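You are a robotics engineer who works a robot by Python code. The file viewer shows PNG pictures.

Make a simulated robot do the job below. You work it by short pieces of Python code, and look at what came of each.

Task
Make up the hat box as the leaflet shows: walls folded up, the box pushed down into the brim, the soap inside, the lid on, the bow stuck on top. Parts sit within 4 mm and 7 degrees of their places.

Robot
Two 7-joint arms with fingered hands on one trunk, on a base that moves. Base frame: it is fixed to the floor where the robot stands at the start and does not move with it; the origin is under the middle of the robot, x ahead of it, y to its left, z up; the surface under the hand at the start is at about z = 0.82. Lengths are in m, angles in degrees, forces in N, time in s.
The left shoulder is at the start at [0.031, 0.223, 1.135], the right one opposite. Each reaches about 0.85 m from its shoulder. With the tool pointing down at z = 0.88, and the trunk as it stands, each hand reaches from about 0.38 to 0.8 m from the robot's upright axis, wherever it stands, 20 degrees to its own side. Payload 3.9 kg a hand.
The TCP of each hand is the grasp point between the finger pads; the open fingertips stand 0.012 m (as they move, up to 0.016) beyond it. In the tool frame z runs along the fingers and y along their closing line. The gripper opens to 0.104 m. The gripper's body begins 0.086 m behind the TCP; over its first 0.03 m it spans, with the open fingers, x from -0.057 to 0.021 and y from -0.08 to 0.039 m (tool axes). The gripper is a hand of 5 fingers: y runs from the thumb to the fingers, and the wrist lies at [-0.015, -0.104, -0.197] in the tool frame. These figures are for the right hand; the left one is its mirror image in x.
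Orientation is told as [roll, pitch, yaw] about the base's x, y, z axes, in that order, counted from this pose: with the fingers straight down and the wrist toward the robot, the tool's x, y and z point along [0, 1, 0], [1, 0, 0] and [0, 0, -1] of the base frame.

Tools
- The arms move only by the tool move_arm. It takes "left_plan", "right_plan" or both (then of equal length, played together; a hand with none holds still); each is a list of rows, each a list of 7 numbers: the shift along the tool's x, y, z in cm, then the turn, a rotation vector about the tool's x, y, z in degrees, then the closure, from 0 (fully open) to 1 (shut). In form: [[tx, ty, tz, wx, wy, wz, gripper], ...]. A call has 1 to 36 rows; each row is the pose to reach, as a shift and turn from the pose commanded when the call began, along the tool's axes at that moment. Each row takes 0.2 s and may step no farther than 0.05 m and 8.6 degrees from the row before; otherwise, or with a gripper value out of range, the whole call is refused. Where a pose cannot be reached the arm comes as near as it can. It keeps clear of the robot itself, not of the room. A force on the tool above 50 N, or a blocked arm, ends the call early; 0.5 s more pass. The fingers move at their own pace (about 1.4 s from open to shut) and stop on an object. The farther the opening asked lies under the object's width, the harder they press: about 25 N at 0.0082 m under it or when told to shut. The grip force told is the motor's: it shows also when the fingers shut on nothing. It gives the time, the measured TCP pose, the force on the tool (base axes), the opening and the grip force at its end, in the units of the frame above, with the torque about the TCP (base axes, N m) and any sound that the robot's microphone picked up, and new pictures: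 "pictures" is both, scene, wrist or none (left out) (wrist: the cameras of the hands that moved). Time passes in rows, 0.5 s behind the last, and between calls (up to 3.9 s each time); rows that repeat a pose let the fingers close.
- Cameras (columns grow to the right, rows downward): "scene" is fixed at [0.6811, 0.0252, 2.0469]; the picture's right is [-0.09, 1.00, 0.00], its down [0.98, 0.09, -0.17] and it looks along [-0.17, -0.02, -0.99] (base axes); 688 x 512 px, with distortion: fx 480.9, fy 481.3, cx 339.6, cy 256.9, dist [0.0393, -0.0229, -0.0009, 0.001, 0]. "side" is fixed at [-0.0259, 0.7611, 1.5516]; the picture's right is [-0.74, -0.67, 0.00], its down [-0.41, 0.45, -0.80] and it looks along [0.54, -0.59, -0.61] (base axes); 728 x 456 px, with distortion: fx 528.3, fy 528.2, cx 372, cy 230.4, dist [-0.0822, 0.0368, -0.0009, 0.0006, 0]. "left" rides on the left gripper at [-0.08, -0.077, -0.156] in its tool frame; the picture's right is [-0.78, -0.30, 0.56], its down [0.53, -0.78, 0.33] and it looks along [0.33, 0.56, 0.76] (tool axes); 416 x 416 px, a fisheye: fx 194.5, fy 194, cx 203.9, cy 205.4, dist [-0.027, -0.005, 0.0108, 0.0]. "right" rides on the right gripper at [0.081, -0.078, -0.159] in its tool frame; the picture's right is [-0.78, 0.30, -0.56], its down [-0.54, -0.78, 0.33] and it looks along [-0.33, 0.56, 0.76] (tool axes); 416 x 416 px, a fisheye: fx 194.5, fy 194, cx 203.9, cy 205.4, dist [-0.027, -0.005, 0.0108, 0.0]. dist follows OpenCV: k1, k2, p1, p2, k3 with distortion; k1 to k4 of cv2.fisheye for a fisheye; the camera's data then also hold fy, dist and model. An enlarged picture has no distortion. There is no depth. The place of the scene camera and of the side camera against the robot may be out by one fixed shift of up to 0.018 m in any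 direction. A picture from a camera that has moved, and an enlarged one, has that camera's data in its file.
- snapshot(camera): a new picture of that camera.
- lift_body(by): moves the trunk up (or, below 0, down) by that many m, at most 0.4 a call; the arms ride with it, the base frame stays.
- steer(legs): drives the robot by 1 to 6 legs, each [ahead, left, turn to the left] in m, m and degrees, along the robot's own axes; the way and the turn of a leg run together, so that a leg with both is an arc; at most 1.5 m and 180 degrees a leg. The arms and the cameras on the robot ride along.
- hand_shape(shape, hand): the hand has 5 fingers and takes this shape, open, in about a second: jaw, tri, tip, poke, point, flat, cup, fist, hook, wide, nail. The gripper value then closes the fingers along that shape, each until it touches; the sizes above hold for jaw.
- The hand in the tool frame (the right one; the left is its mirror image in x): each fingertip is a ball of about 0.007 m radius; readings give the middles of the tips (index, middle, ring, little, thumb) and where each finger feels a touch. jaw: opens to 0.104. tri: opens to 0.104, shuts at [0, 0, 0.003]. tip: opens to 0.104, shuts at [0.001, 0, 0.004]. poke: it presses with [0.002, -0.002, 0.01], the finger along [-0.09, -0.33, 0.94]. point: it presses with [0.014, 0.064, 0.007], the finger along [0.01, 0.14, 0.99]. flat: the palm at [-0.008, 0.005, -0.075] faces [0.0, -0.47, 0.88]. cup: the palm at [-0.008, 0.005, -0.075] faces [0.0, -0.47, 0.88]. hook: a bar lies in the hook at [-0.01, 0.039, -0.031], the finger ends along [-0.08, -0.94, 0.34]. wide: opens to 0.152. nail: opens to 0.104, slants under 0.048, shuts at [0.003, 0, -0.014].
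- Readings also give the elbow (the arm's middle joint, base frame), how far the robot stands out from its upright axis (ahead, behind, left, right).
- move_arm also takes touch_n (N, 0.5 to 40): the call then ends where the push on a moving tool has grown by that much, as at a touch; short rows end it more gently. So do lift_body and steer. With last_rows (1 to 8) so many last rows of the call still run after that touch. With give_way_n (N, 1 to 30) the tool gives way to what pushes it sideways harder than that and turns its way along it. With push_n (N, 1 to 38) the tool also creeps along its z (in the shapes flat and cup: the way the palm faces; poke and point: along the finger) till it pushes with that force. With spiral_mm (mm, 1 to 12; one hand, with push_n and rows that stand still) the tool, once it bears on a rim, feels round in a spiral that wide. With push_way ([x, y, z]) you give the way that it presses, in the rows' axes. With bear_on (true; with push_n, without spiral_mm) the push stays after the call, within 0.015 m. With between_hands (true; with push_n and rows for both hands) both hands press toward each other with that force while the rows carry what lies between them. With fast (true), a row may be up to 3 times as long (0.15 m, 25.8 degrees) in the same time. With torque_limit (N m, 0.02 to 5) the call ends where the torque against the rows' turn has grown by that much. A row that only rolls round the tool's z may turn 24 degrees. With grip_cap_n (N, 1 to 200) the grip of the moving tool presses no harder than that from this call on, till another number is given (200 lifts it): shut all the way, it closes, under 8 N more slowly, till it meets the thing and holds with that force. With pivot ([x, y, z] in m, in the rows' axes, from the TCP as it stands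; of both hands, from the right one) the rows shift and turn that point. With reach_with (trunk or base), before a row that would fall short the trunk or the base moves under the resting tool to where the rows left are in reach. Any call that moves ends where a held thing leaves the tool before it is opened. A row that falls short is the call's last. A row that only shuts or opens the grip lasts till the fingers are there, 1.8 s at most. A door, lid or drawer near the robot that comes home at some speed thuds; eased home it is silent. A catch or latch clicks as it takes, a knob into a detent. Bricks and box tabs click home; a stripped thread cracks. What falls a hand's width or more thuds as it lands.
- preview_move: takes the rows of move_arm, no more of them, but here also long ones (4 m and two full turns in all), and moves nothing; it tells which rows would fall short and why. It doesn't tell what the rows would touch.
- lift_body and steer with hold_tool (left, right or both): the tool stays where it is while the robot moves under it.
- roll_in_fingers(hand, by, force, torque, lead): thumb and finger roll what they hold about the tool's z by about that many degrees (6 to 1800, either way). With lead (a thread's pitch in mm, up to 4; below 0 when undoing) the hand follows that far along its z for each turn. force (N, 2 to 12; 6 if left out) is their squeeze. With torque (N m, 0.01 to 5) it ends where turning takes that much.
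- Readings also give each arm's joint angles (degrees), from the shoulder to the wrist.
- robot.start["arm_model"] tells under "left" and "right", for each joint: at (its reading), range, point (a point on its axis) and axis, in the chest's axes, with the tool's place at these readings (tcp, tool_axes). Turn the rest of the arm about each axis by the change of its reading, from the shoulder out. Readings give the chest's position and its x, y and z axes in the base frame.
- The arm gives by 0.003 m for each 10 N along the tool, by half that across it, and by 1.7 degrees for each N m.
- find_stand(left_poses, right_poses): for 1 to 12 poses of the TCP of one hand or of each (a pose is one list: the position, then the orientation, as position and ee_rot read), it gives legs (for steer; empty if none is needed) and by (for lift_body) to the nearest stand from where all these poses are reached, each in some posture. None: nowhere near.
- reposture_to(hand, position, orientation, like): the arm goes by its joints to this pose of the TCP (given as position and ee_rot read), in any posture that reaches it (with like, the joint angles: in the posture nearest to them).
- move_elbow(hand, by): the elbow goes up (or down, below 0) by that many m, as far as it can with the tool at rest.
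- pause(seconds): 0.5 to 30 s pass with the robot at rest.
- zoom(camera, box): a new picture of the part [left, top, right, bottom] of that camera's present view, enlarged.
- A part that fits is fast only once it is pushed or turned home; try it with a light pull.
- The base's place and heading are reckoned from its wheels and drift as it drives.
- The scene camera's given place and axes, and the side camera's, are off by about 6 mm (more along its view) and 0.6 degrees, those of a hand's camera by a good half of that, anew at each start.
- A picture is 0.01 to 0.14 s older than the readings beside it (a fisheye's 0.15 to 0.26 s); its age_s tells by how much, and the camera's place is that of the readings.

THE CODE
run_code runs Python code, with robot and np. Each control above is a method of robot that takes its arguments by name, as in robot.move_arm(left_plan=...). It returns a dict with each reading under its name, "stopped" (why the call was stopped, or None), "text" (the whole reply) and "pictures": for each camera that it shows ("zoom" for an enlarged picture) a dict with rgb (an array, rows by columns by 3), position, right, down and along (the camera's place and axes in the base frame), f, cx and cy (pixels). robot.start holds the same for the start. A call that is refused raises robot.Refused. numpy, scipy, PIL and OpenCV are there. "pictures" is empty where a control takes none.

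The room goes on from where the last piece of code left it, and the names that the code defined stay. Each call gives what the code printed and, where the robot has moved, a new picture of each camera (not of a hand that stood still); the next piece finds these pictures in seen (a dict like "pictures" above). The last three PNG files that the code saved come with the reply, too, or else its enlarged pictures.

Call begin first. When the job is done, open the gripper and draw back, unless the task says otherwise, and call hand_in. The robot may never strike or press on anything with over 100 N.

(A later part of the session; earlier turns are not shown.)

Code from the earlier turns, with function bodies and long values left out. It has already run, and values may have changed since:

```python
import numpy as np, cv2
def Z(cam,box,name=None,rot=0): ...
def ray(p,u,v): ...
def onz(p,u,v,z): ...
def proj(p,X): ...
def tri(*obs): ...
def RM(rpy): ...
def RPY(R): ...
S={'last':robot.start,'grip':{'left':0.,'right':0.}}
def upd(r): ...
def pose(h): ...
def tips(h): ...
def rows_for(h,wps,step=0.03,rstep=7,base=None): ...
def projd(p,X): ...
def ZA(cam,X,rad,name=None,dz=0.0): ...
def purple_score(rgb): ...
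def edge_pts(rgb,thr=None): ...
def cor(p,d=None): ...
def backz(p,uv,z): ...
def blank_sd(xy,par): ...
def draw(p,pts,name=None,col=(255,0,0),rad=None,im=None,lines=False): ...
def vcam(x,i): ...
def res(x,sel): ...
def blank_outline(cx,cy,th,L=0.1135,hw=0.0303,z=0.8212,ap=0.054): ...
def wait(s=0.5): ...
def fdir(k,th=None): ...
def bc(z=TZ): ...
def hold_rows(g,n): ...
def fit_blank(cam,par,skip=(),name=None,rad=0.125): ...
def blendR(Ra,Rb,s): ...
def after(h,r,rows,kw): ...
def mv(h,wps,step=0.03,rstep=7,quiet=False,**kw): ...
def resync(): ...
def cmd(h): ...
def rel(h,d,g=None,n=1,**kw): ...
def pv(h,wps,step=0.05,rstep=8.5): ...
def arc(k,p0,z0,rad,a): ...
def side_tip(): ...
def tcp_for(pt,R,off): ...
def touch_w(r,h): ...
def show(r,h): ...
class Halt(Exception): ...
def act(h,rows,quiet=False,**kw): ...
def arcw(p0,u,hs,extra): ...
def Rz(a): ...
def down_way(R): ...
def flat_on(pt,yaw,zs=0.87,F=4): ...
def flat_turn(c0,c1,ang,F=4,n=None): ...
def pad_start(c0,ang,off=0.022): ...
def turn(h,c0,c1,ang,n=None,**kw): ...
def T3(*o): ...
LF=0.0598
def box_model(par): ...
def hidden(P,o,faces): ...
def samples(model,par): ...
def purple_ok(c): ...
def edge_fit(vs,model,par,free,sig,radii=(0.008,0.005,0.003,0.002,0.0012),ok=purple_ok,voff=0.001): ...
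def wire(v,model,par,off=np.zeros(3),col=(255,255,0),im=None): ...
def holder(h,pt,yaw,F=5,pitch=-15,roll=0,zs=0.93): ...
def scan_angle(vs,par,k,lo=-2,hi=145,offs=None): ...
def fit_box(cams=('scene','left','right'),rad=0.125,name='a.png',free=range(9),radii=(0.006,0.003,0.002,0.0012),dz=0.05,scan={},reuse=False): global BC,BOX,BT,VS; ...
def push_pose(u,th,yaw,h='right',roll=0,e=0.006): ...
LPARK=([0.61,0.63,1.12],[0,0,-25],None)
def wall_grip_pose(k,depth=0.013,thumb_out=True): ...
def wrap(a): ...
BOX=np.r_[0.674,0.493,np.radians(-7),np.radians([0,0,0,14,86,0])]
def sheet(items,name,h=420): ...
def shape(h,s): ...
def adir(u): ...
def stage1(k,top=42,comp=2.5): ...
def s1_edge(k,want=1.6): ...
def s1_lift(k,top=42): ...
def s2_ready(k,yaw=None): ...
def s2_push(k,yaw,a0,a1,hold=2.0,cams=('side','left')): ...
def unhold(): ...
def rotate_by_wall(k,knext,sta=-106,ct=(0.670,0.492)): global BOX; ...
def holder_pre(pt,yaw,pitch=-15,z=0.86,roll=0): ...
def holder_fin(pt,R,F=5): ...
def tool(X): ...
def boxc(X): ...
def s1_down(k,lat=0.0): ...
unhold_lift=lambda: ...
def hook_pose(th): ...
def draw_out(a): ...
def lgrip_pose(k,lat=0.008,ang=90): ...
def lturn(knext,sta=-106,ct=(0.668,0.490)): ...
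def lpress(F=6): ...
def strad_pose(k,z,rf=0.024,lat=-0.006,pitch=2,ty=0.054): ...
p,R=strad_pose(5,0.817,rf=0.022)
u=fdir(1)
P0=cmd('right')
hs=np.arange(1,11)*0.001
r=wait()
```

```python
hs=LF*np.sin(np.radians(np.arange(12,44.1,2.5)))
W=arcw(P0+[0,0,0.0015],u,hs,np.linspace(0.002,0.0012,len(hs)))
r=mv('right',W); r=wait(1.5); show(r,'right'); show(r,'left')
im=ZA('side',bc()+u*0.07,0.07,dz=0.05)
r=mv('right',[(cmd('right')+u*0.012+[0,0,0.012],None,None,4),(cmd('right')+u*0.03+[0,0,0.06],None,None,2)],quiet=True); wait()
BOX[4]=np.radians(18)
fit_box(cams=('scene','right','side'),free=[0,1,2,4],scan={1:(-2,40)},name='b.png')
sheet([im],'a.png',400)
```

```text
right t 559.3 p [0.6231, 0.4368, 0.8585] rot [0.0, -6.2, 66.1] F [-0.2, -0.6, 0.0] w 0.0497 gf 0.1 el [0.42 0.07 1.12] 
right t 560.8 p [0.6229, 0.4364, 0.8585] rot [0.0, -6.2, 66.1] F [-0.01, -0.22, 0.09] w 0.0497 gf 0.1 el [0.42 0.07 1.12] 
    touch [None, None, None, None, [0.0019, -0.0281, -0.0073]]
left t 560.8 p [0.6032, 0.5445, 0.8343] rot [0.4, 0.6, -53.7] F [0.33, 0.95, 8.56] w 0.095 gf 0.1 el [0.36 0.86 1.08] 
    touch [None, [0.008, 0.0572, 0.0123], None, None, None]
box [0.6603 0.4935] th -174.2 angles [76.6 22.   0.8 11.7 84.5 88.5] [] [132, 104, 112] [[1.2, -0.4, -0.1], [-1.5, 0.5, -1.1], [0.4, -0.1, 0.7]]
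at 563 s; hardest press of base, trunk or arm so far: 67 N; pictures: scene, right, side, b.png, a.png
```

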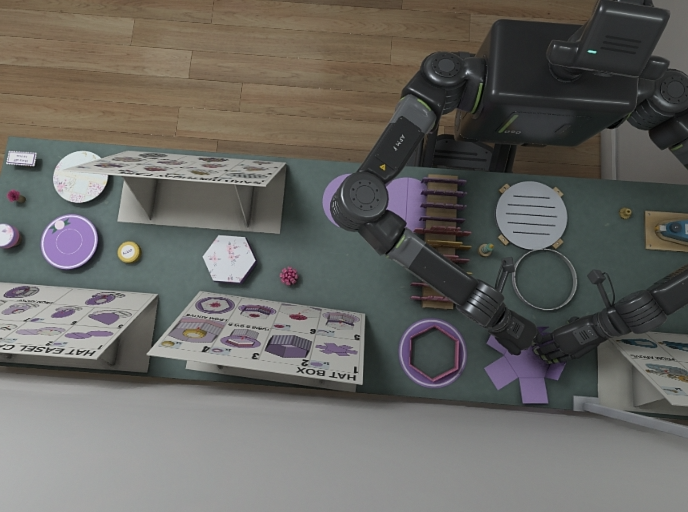

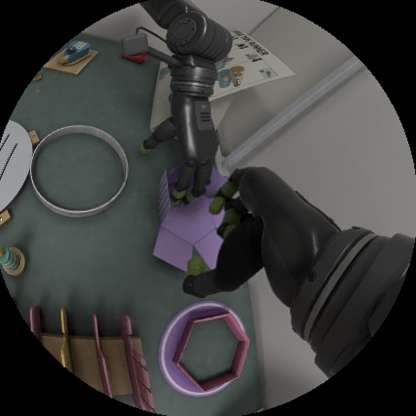

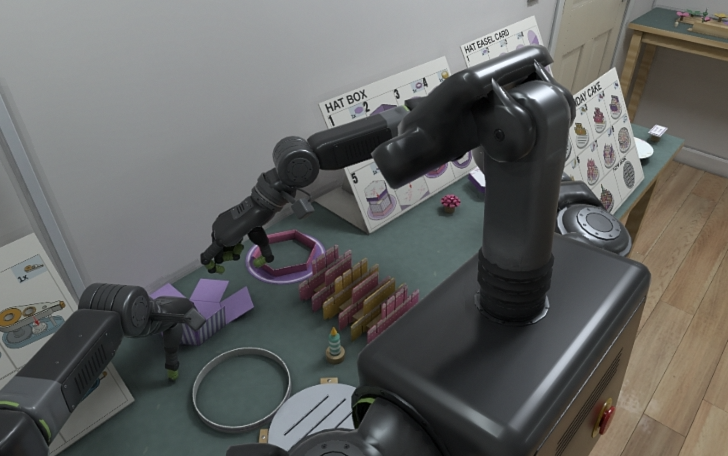

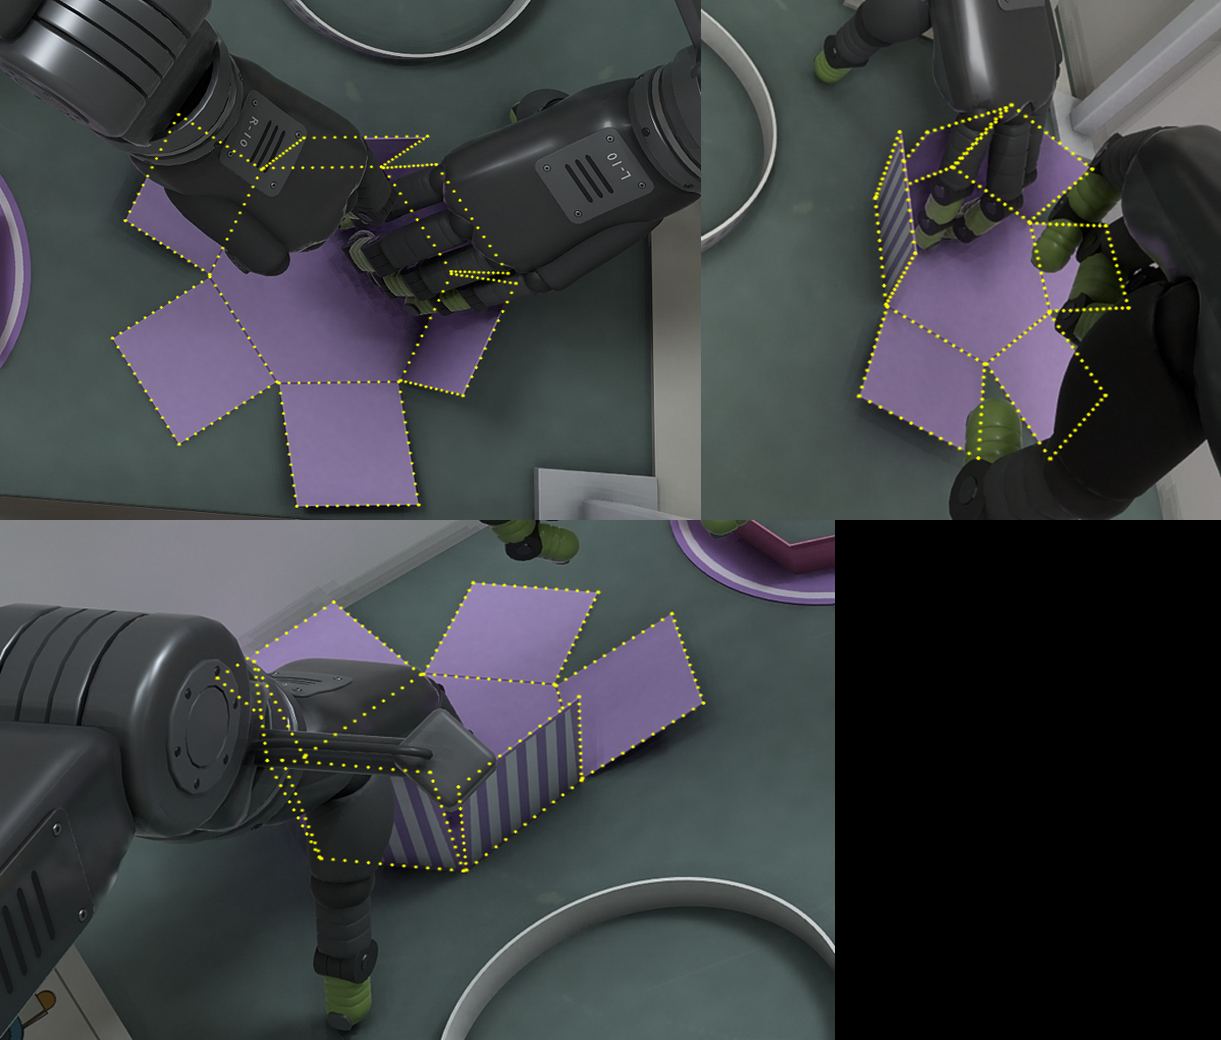

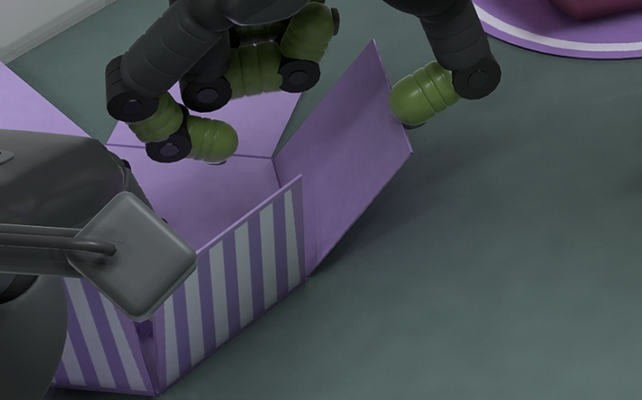

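```python
yaw=s2_ready(1); print(yaw)
r=wait(); show(r,'right'); print(tips('right')[0])
u=fdir(1)
r=mv('right',[(*push_pose(u,th,yaw),None) for th in np.arange(24,90.1,3)]); r=wait(); show(r,'right'); show(r,'left')
BOX[4]=np.radians(88)
fit_box(cams=('scene','left','side'),free=[0,1,2,4],scan={1:(70,110)},name='b.png',rad=0.1)
```

```text
right t 568.5 p [0.6109, 0.3744, 0.8388] rot [0.1, -17.3, 77.7] F [-0.3, -0.2, 0.0] w 0.0001 gf 0.1 el [ 0.38 -0.    1.05] 
77.76026810519748
right t 569.0 p [0.6085, 0.375, 0.8374] rot [0.1, -17.2, 77.7] F [0.4, -0.06, 0.13] w 0.0001 gf 0.1 el [0.39 0.   1.05] 
[0.6066 0.3777 0.8345]
right t 573.8 p [0.6359, 0.4331, 0.867] rot [0.2, -28.8, 77.4] F [0.3, -0.2, 0.4] w 0.0001 gf 0.0 el [0.39 0.03 1.02] 
right t 574.3 p [0.636, 0.433, 0.8671] rot [0.2, -28.8, 77.4] F [0.0, -0.31, 0.18] w 0.0001 gf 0.1 el [0.39 0.03 1.02] 
left t 574.3 p [0.6033, 0.5436, 0.8337] rot [0.3, 0.6, -53.8] F [0.04, 0.53, 8.66] w 0.0948 gf 0.0 el [0.36 0.86 1.08] 
    touch [None, [0.0079, 0.0562, 0.0117], None, None, None]
box [0.6615 0.4925] th -174.1 angles [76.6 86.4  0.8 11.7 84.5 88.5] [] [116, 79, 92] [[0.4, 0.3, -0.1], [-0.5, -0.4, -0.7], [0.1, 0.1, 0.2]]
at 574 s; hardest press of base, trunk or arm so far: 67 N; pictures: scene, right, side, b.png
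```

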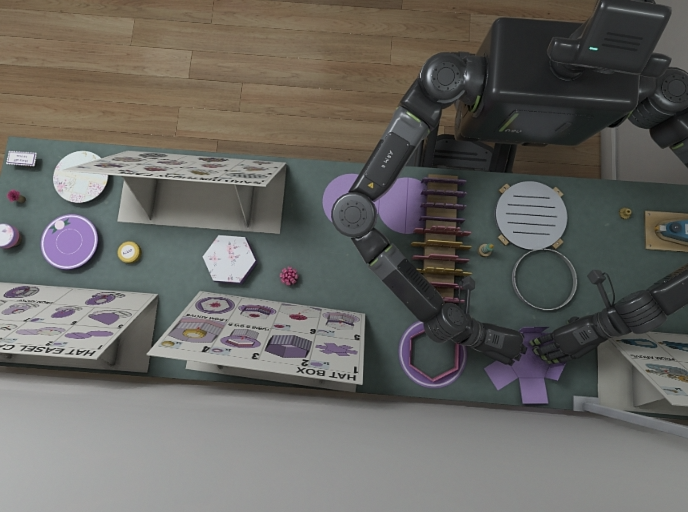

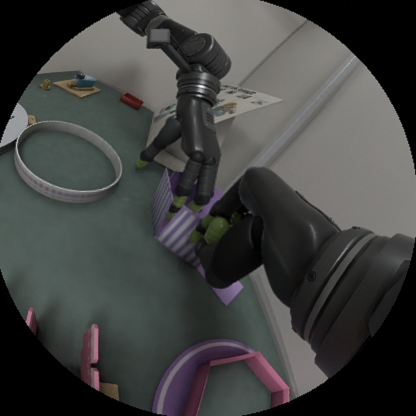

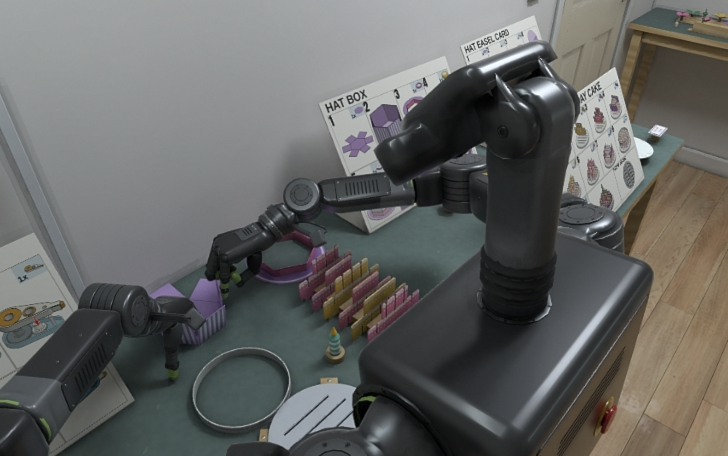

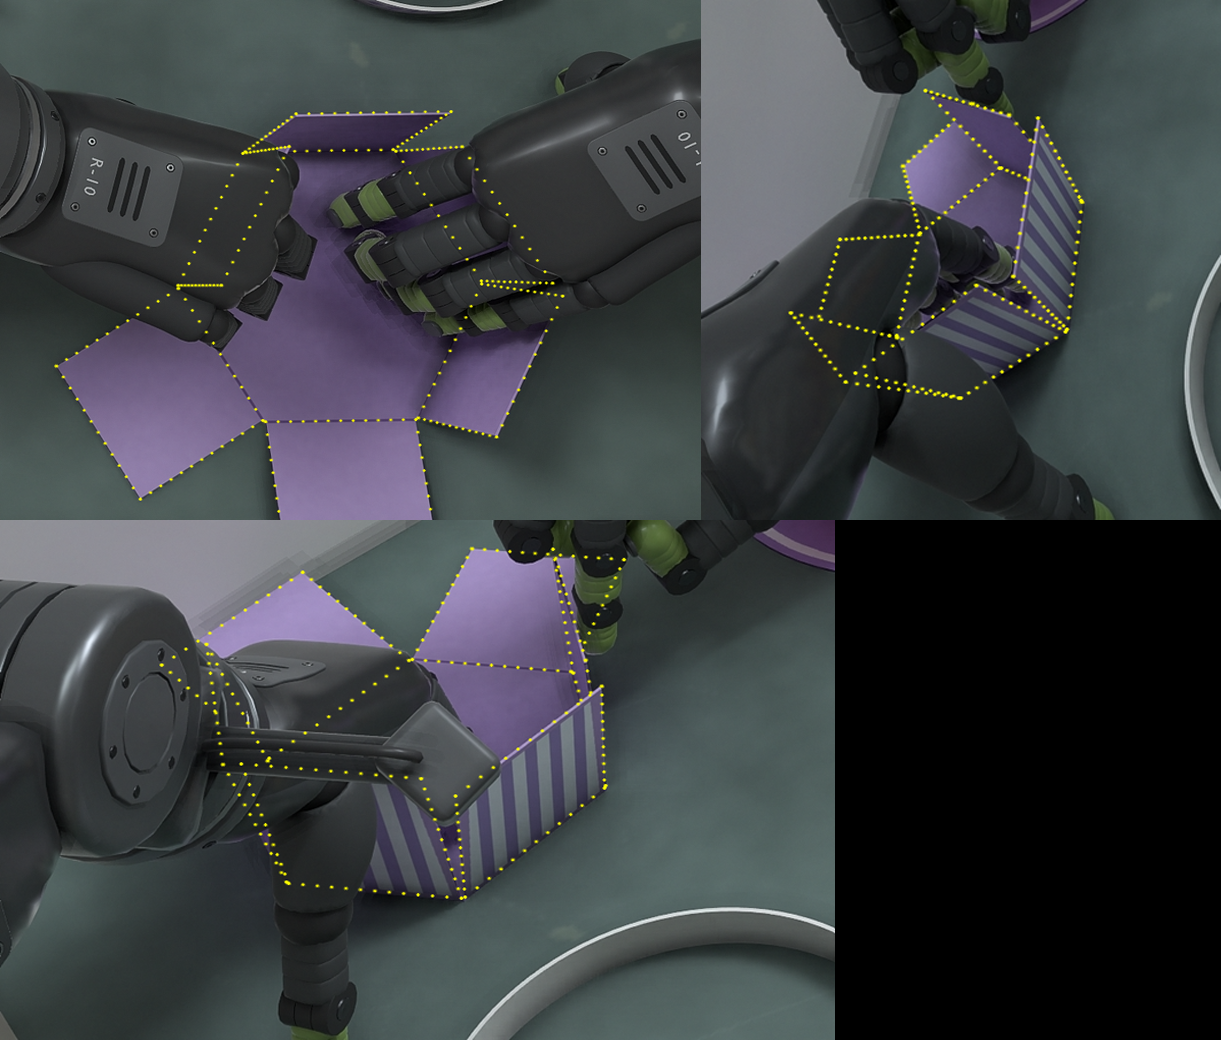

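```python
s2_push(1,yaw,90,120,cams=('side','left','scene'))
```

```text
right t 577.1 p [0.6476, 0.4522, 0.8652] rot [-0.1, -29.7, 77.8] F [-0.1, 0.2, 0.0] w 0.0001 gf 0.0 el [0.4  0.06 1.01] 
box [0.6619 0.4923] th -174.0 angles [ 76.6 117.5   0.8  11.7  84.5  88.5] [] [89, 85, 121] [[0.2, 0.2, 0.3], [-0.8, -0.6, -0.6], [0.6, 0.4, -0.0]]
box [0.6616 0.4925] th -174.0 angles [76.6 83.4  0.8 11.7 84.5 88.5] [] [110, 81, 134] [[0.2, 0.2, 0.1], [-0.6, -0.5, -0.6], [0.4, 0.3, -0.1]]
at 582 s; hardest press of base, trunk or arm so far: 67 N; pictures: scene, right, side, a.png, b.png
```

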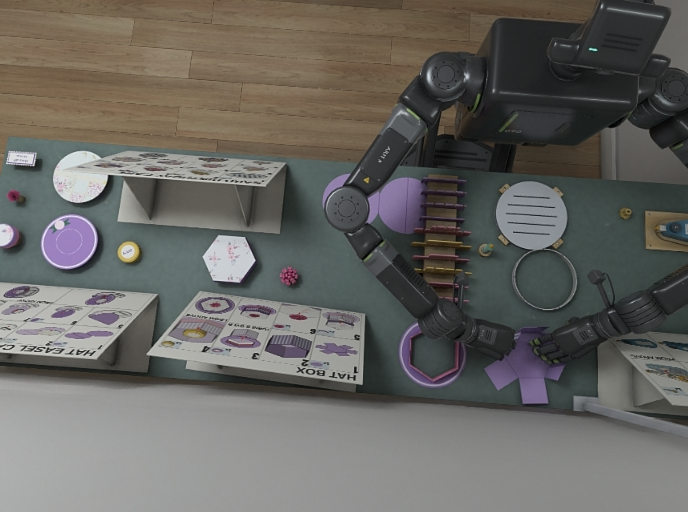

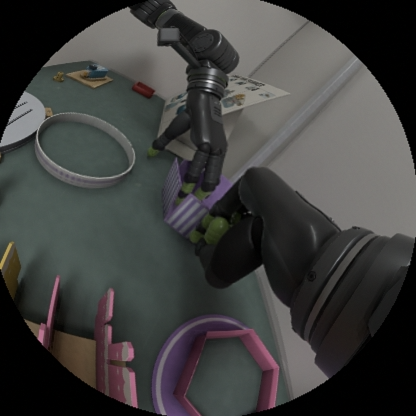

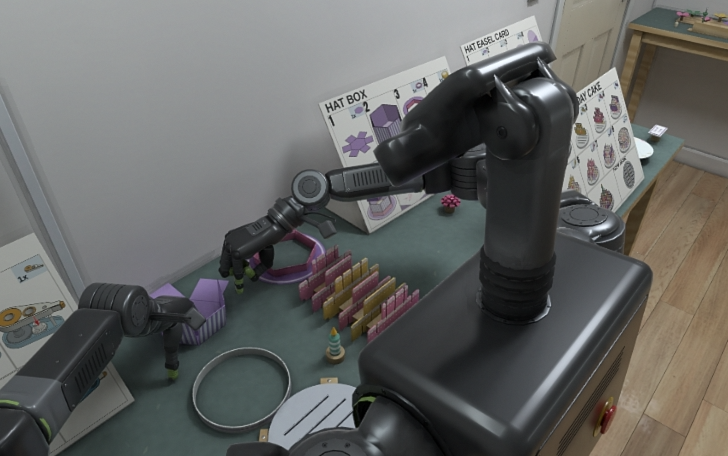

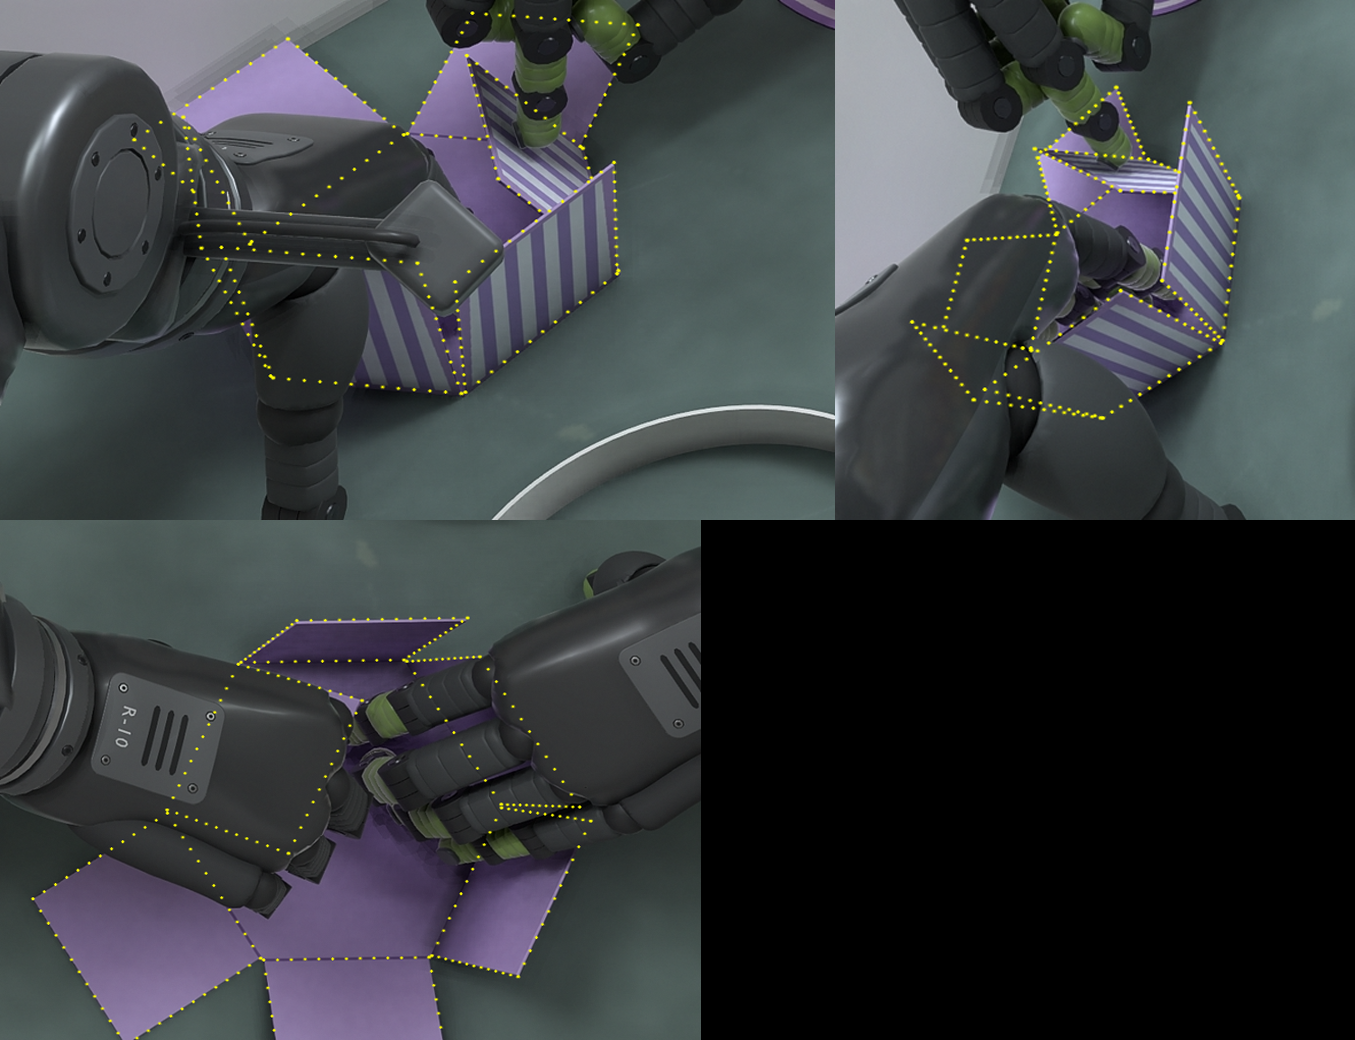

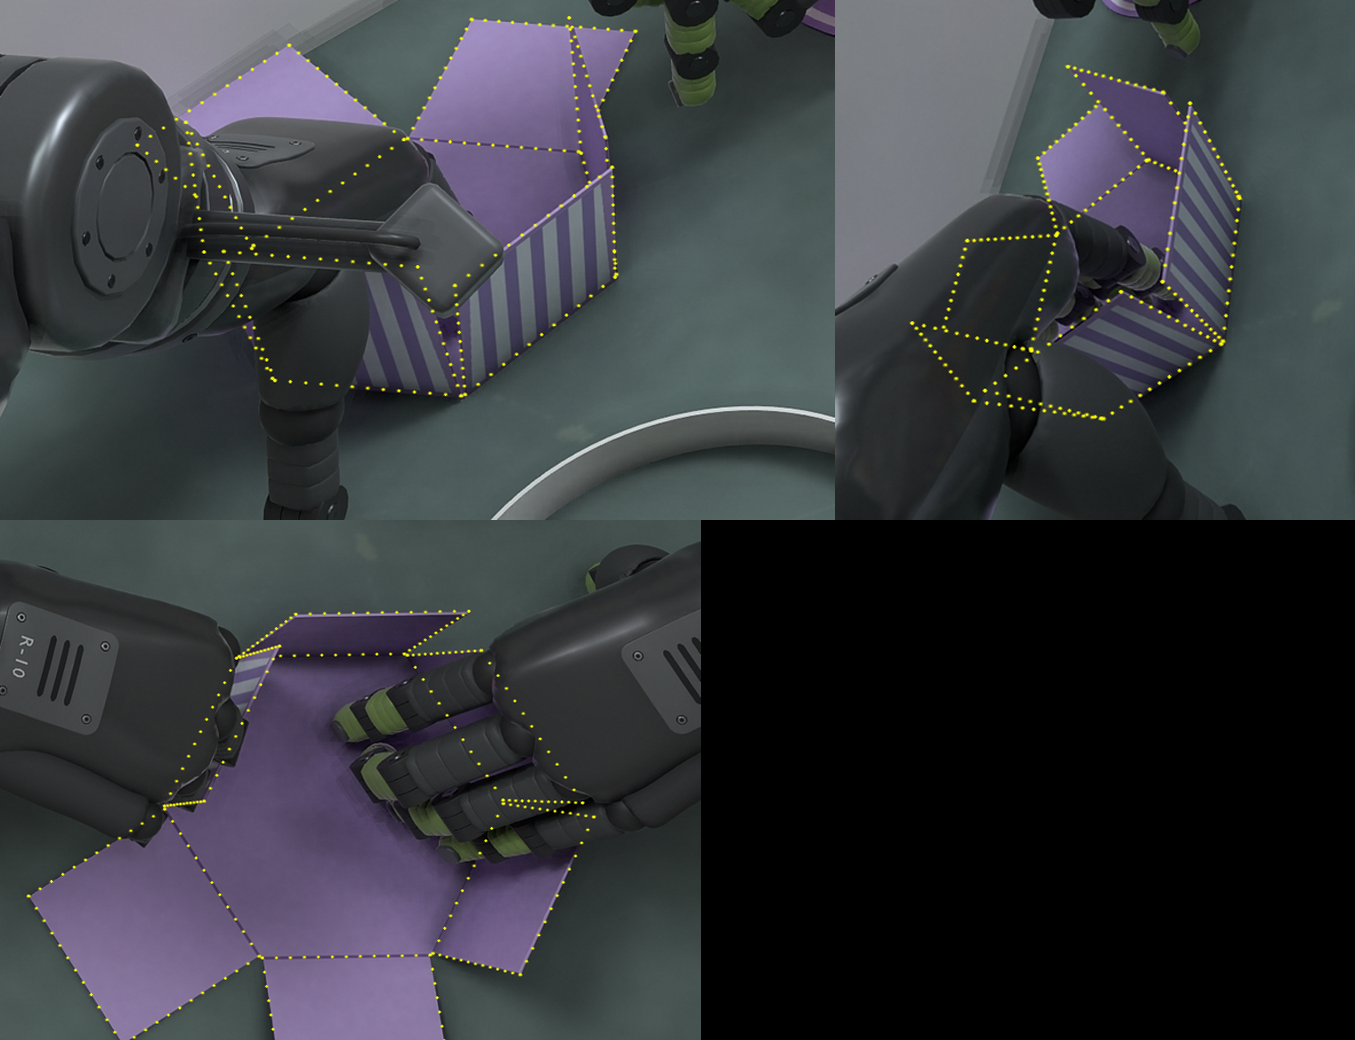

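```python
s2_push(1,yaw,63,122.5,cams=('side','left','scene'))
# lift both
mv('right',[(cmd('right')+[0,0,0.09],None,None,4),([0.62,0.28,1.0],[0,-10,65],None)],quiet=True)
def lift_left(dz=0.085):
    S['cmd']['left']=pose('left')
    mv('left',[(cmd('left')+[0,0,0.01],None,None,3),(cmd('left')+[0,0,dz],None,None,5)],quiet=True); return wait()
lift_left()
fit_box(cams=('scene','side','left','right'),name='c.png')
```

```text
right t 587.8 p [0.6462, 0.4533, 0.8641] rot [-0.1, -29.9, 77.7] F [-0.5, 0.2, -0.5] w 0.0001 gf 0.2 el [0.4  0.06 1.01] 
box [0.6615 0.4929] th -174.0 angles [ 76.6 119.7   0.8  11.7  84.5  88.5] [] [87, 84, 121] [[0.2, 0.2, 0.3], [-0.8, -0.5, -0.8], [0.6, 0.3, -0.1]]
box [0.6618 0.4928] th -173.9 angles [76.6 89.8  0.8 11.7 84.5 88.5] [] [111, 82, 146] [[0.1, 0.1, 0.1], [-0.3, -0.4, -0.0], [0.2, 0.3, -0.1]]
box [0.6604 0.4946] th -173.7 angles [77.1 90.3  0.8 11.8 86.  88.6] [] [167, 121, 104, 166] [[0.1, 0.0, -0.0], [0.1, -0.1, 0.1], [-0.5, -0.2, -0.5], [0.3, 0.3, 0.3]]
at 599 s; hardest press of base, trunk or arm so far: 67 N; pictures: scene, right, left, side, a.png, b.png, c.png
```

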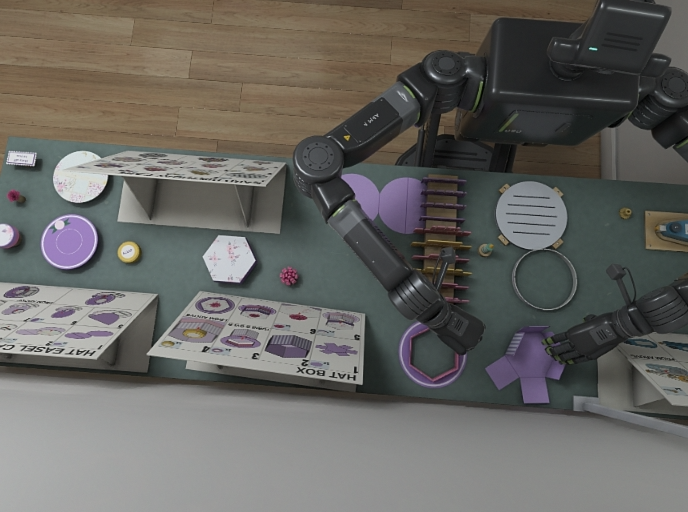

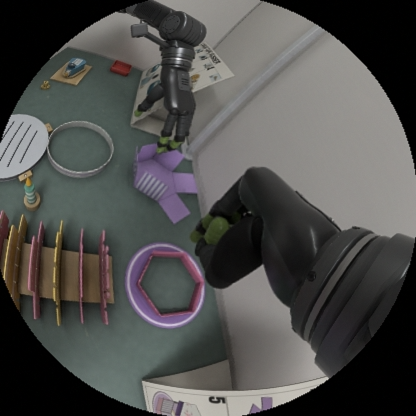

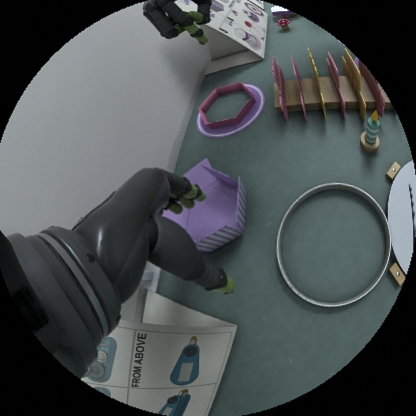

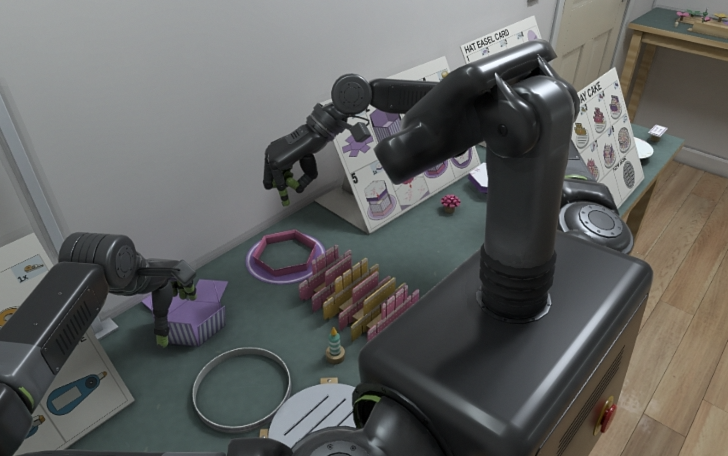

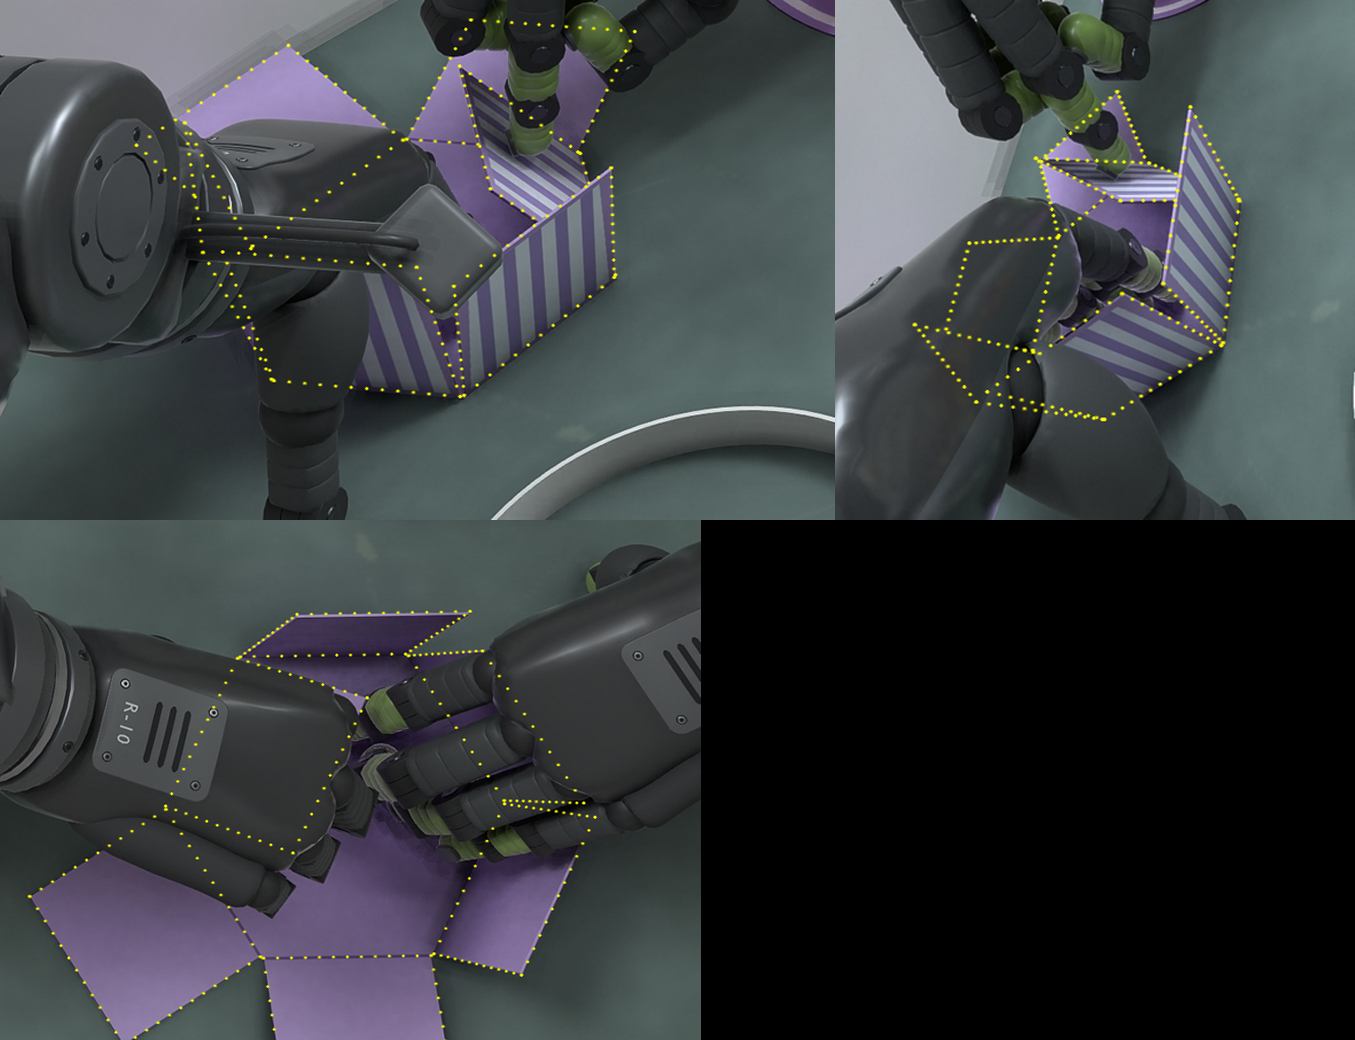

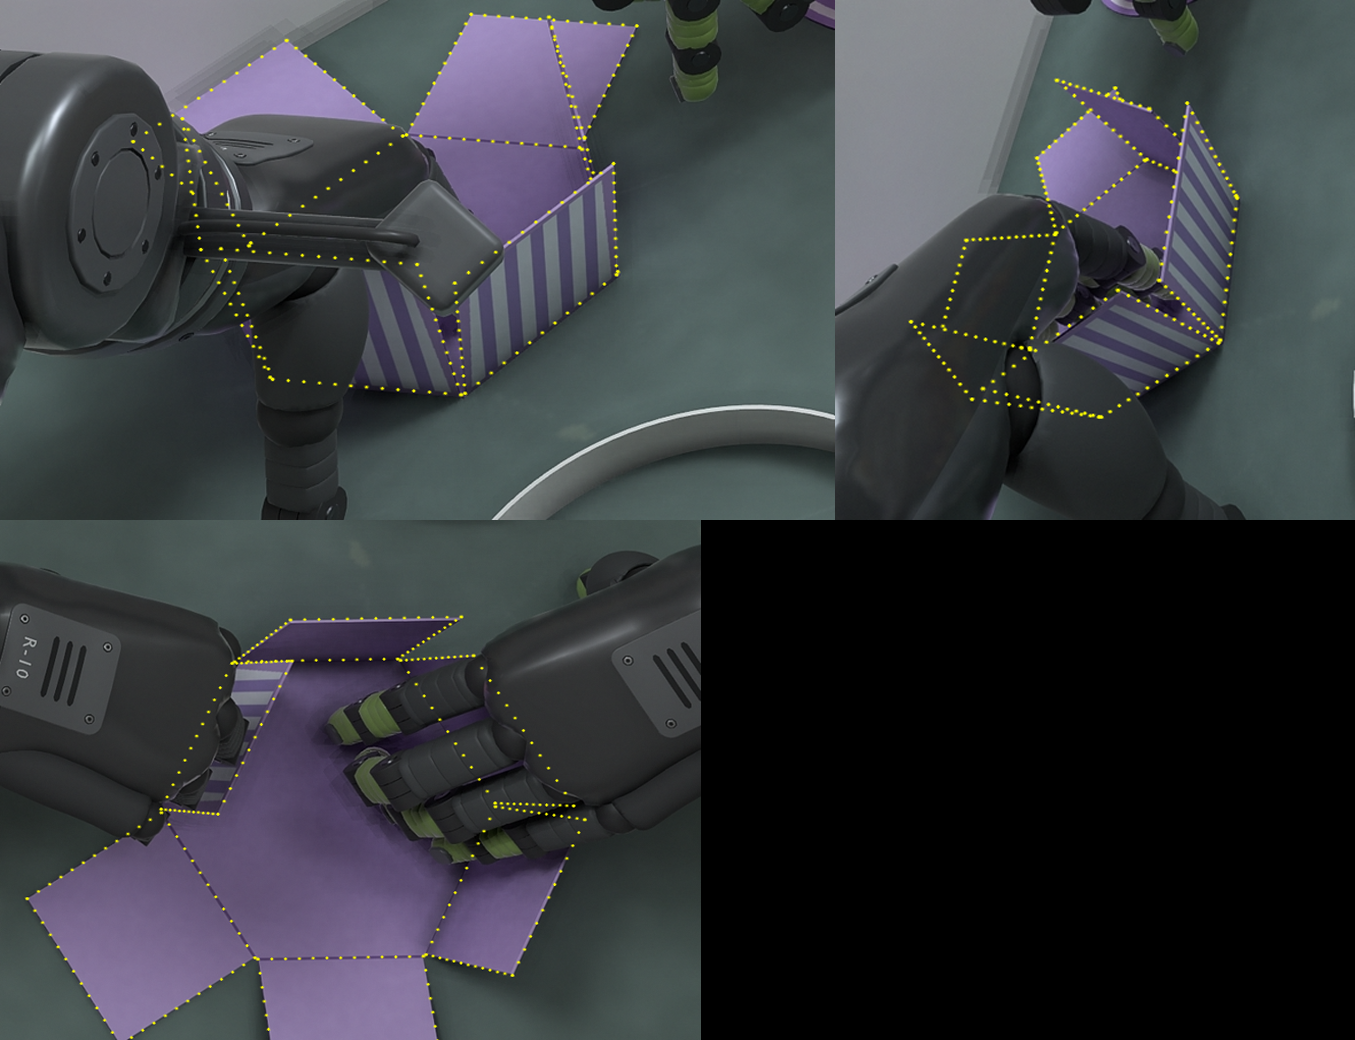

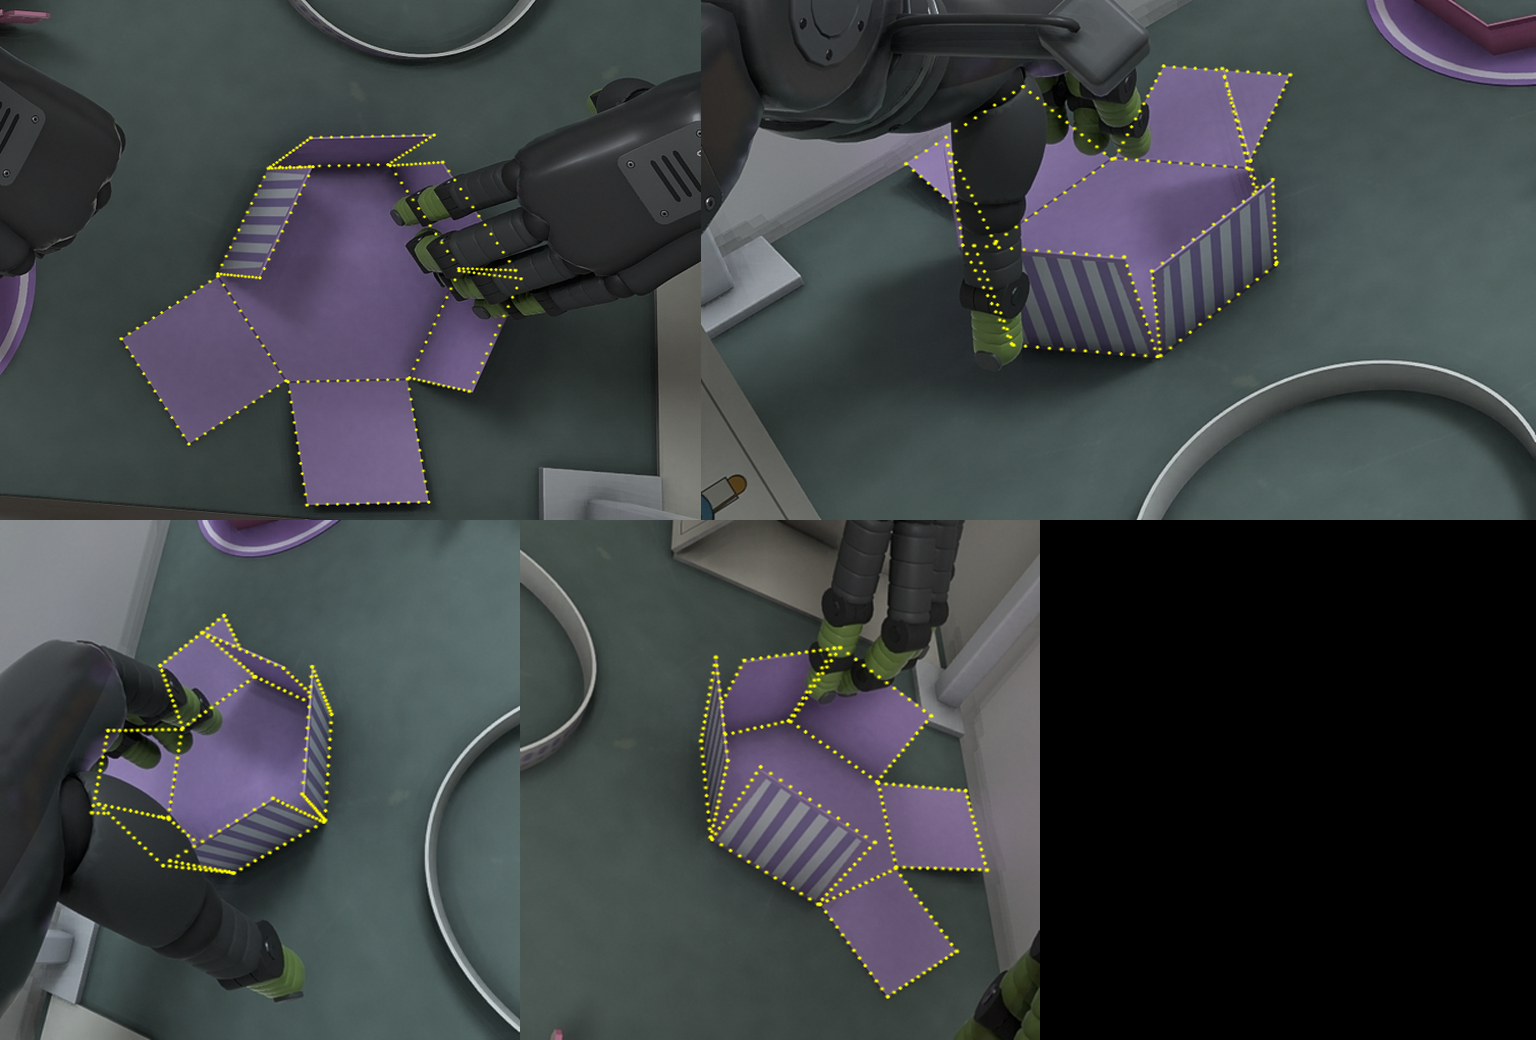

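```python
mv('left',[(cmd('left')+[0,0,0.05],None,None),LPARK+(None,) if len(LPARK)==2 else LPARK],quiet=True); r=wait(); show(r,'left')
rotate_by_wall(1,2,sta=-110,ct=(0.663,0.492))
```

```text
left t 601.2 p [0.6098, 0.6288, 1.1158] rot [0.3, 1.0, -25.1] F [-0.02, 0.33, 0.34] w 0.0941 gf 0.0 el [0.32 0.88 1.2 ] 
right t 611.0 p [0.6396, 0.4458, 0.8694] rot [0.1, 0.3, 66.3] F [-0.25, -0.32, -0.05] w 0.0 gf 10.2 el [0.44 0.1  1.13] 
    touch [[0.0081, 0.0006, 0.003], [-0.0088, 0.0003, 0.0035], None, None, [-0.0003, -0.0009, 0.0027]]
turn -56.3214525656291
right t 615.9 p [0.6201, 0.4619, 0.8695] rot [0.0, 0.3, 34.5] F [1.2, -0.7, -0.1] w 0.0 gf 10.2 el [0.44 0.13 1.19] | STOP: stopped in row 16 (right hand): the force on the tool changed by as much as was asked; the commanded pose now 
    touch [[0.0086, 0.0011, 0.003], [-0.0088, 0.0, 0.0025], None, None, [0.0001, -0.0013, 0.0024]]
Traceback (most recent call last):
  File "code96", line 2, in <module>
    rotate_by_wall(1,2,sta=-110,ct=(0.663,0.492))
    ~~~~~~~~~~~~~~^^^^^^^^^^^^^^^^^^^^^^^^^^^^^^^
  File "code71", line 18, in rotate_by_wall
    if r['stopped']: raise Halt('turn stopped')
                     ^^^^^^^^^^^^^^^^^^^^^^^^^^
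Halt: turn stopped
at 616 s; hardest press of base, trunk or arm so far: 67 N; pictures: scene, right, left, side
```

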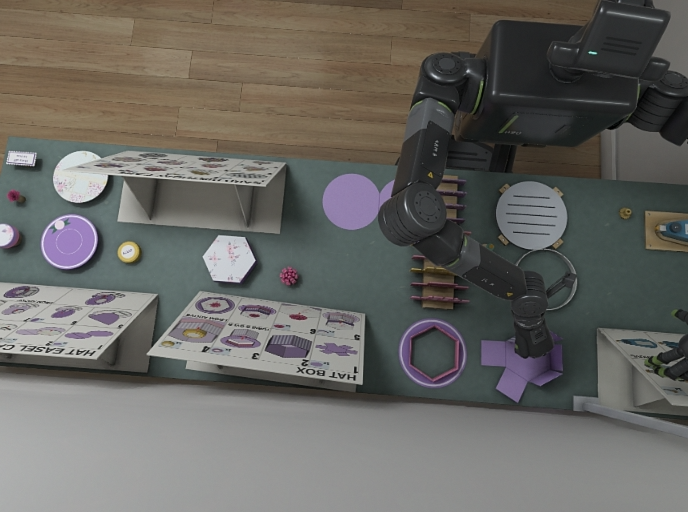

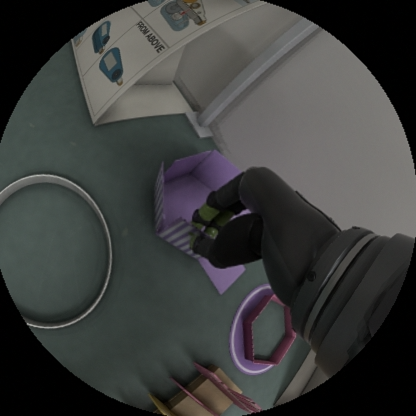

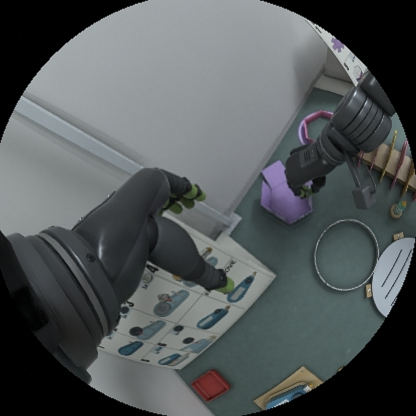

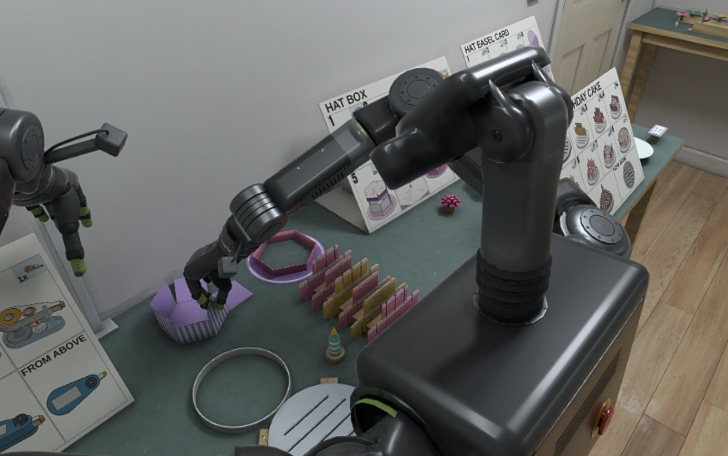

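```python
r=wait(); show(r,'right')
ct=np.array([0.663,0.492]); done=RPY(S['cmd']['right'][1])[2]-66.3; rest=-56.3-done; print(done,rest)
if np.linalg.norm(r['right_mean force'])<1.5:
    r=turn('right',ct,ct,rest,n=int(abs(rest)/1.8)+1,touch_n=5); wait()
    if r['stopped']: raise Halt('stopped again')
    rel('right',[0,0,-0.001],n=2,quiet=True)
    mv('right',[(None,None,0.9,1)],quiet=True); mv('right',[(None,None,0.7,1)],quiet=True); rel('right',[0,0,0.05],n=5,quiet=True)
    mv('right',[(cmd('right')+[0,0,0.04],None,None),([0.63,0.31,1.0],[0,-5,65],None)],quiet=True); wait()
    BOX[:2]=ct; BOX[2]+=np.radians(-56.3)
    fit_box(cams=('scene','side','right','left'),radii=(0.012,0.006,0.003,0.0015),name='c.png')
```

```text
right t 616.9 p [0.6191, 0.4627, 0.871] rot [0.1, 0.4, 33.9] F [0.21, 0.02, 0.15] w 0.0 gf 10.6 el [0.43 0.14 1.19] 
    touch [[0.0095, 0.0018, 0.0025], [-0.0088, -0.0001, 0.0035], None, None, [-0.0006, -0.0009, 0.0028]]
-31.79999999999999 -24.500000000000007
right t 620.1 p [0.6106, 0.4824, 0.8712] rot [0.1, 0.5, 9.4] F [1.1, 0.0, 0.2] w 0.0 gf 10.3 el [0.44 0.18 1.18] 
    touch [[0.0082, 0.0007, 0.0025], [-0.009, -0.0003, 0.003], None, None, [0.0004, -0.0014, 0.0031]]
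box [0.66  0.491] th -230.0 angles [76.8 90.3  0.  11.6 84.4 88.5] [] [195, 174, 195, 199] [[0.2, -0.4, -0.3], [-0.1, -0.4, 0.1], [-0.4, 0.7, 0.5], [0.2, 0.1, 0.4]]
at 628 s; hardest press of base, trunk or arm so far: 67 N; pictures: scene, right, side, c.png
```

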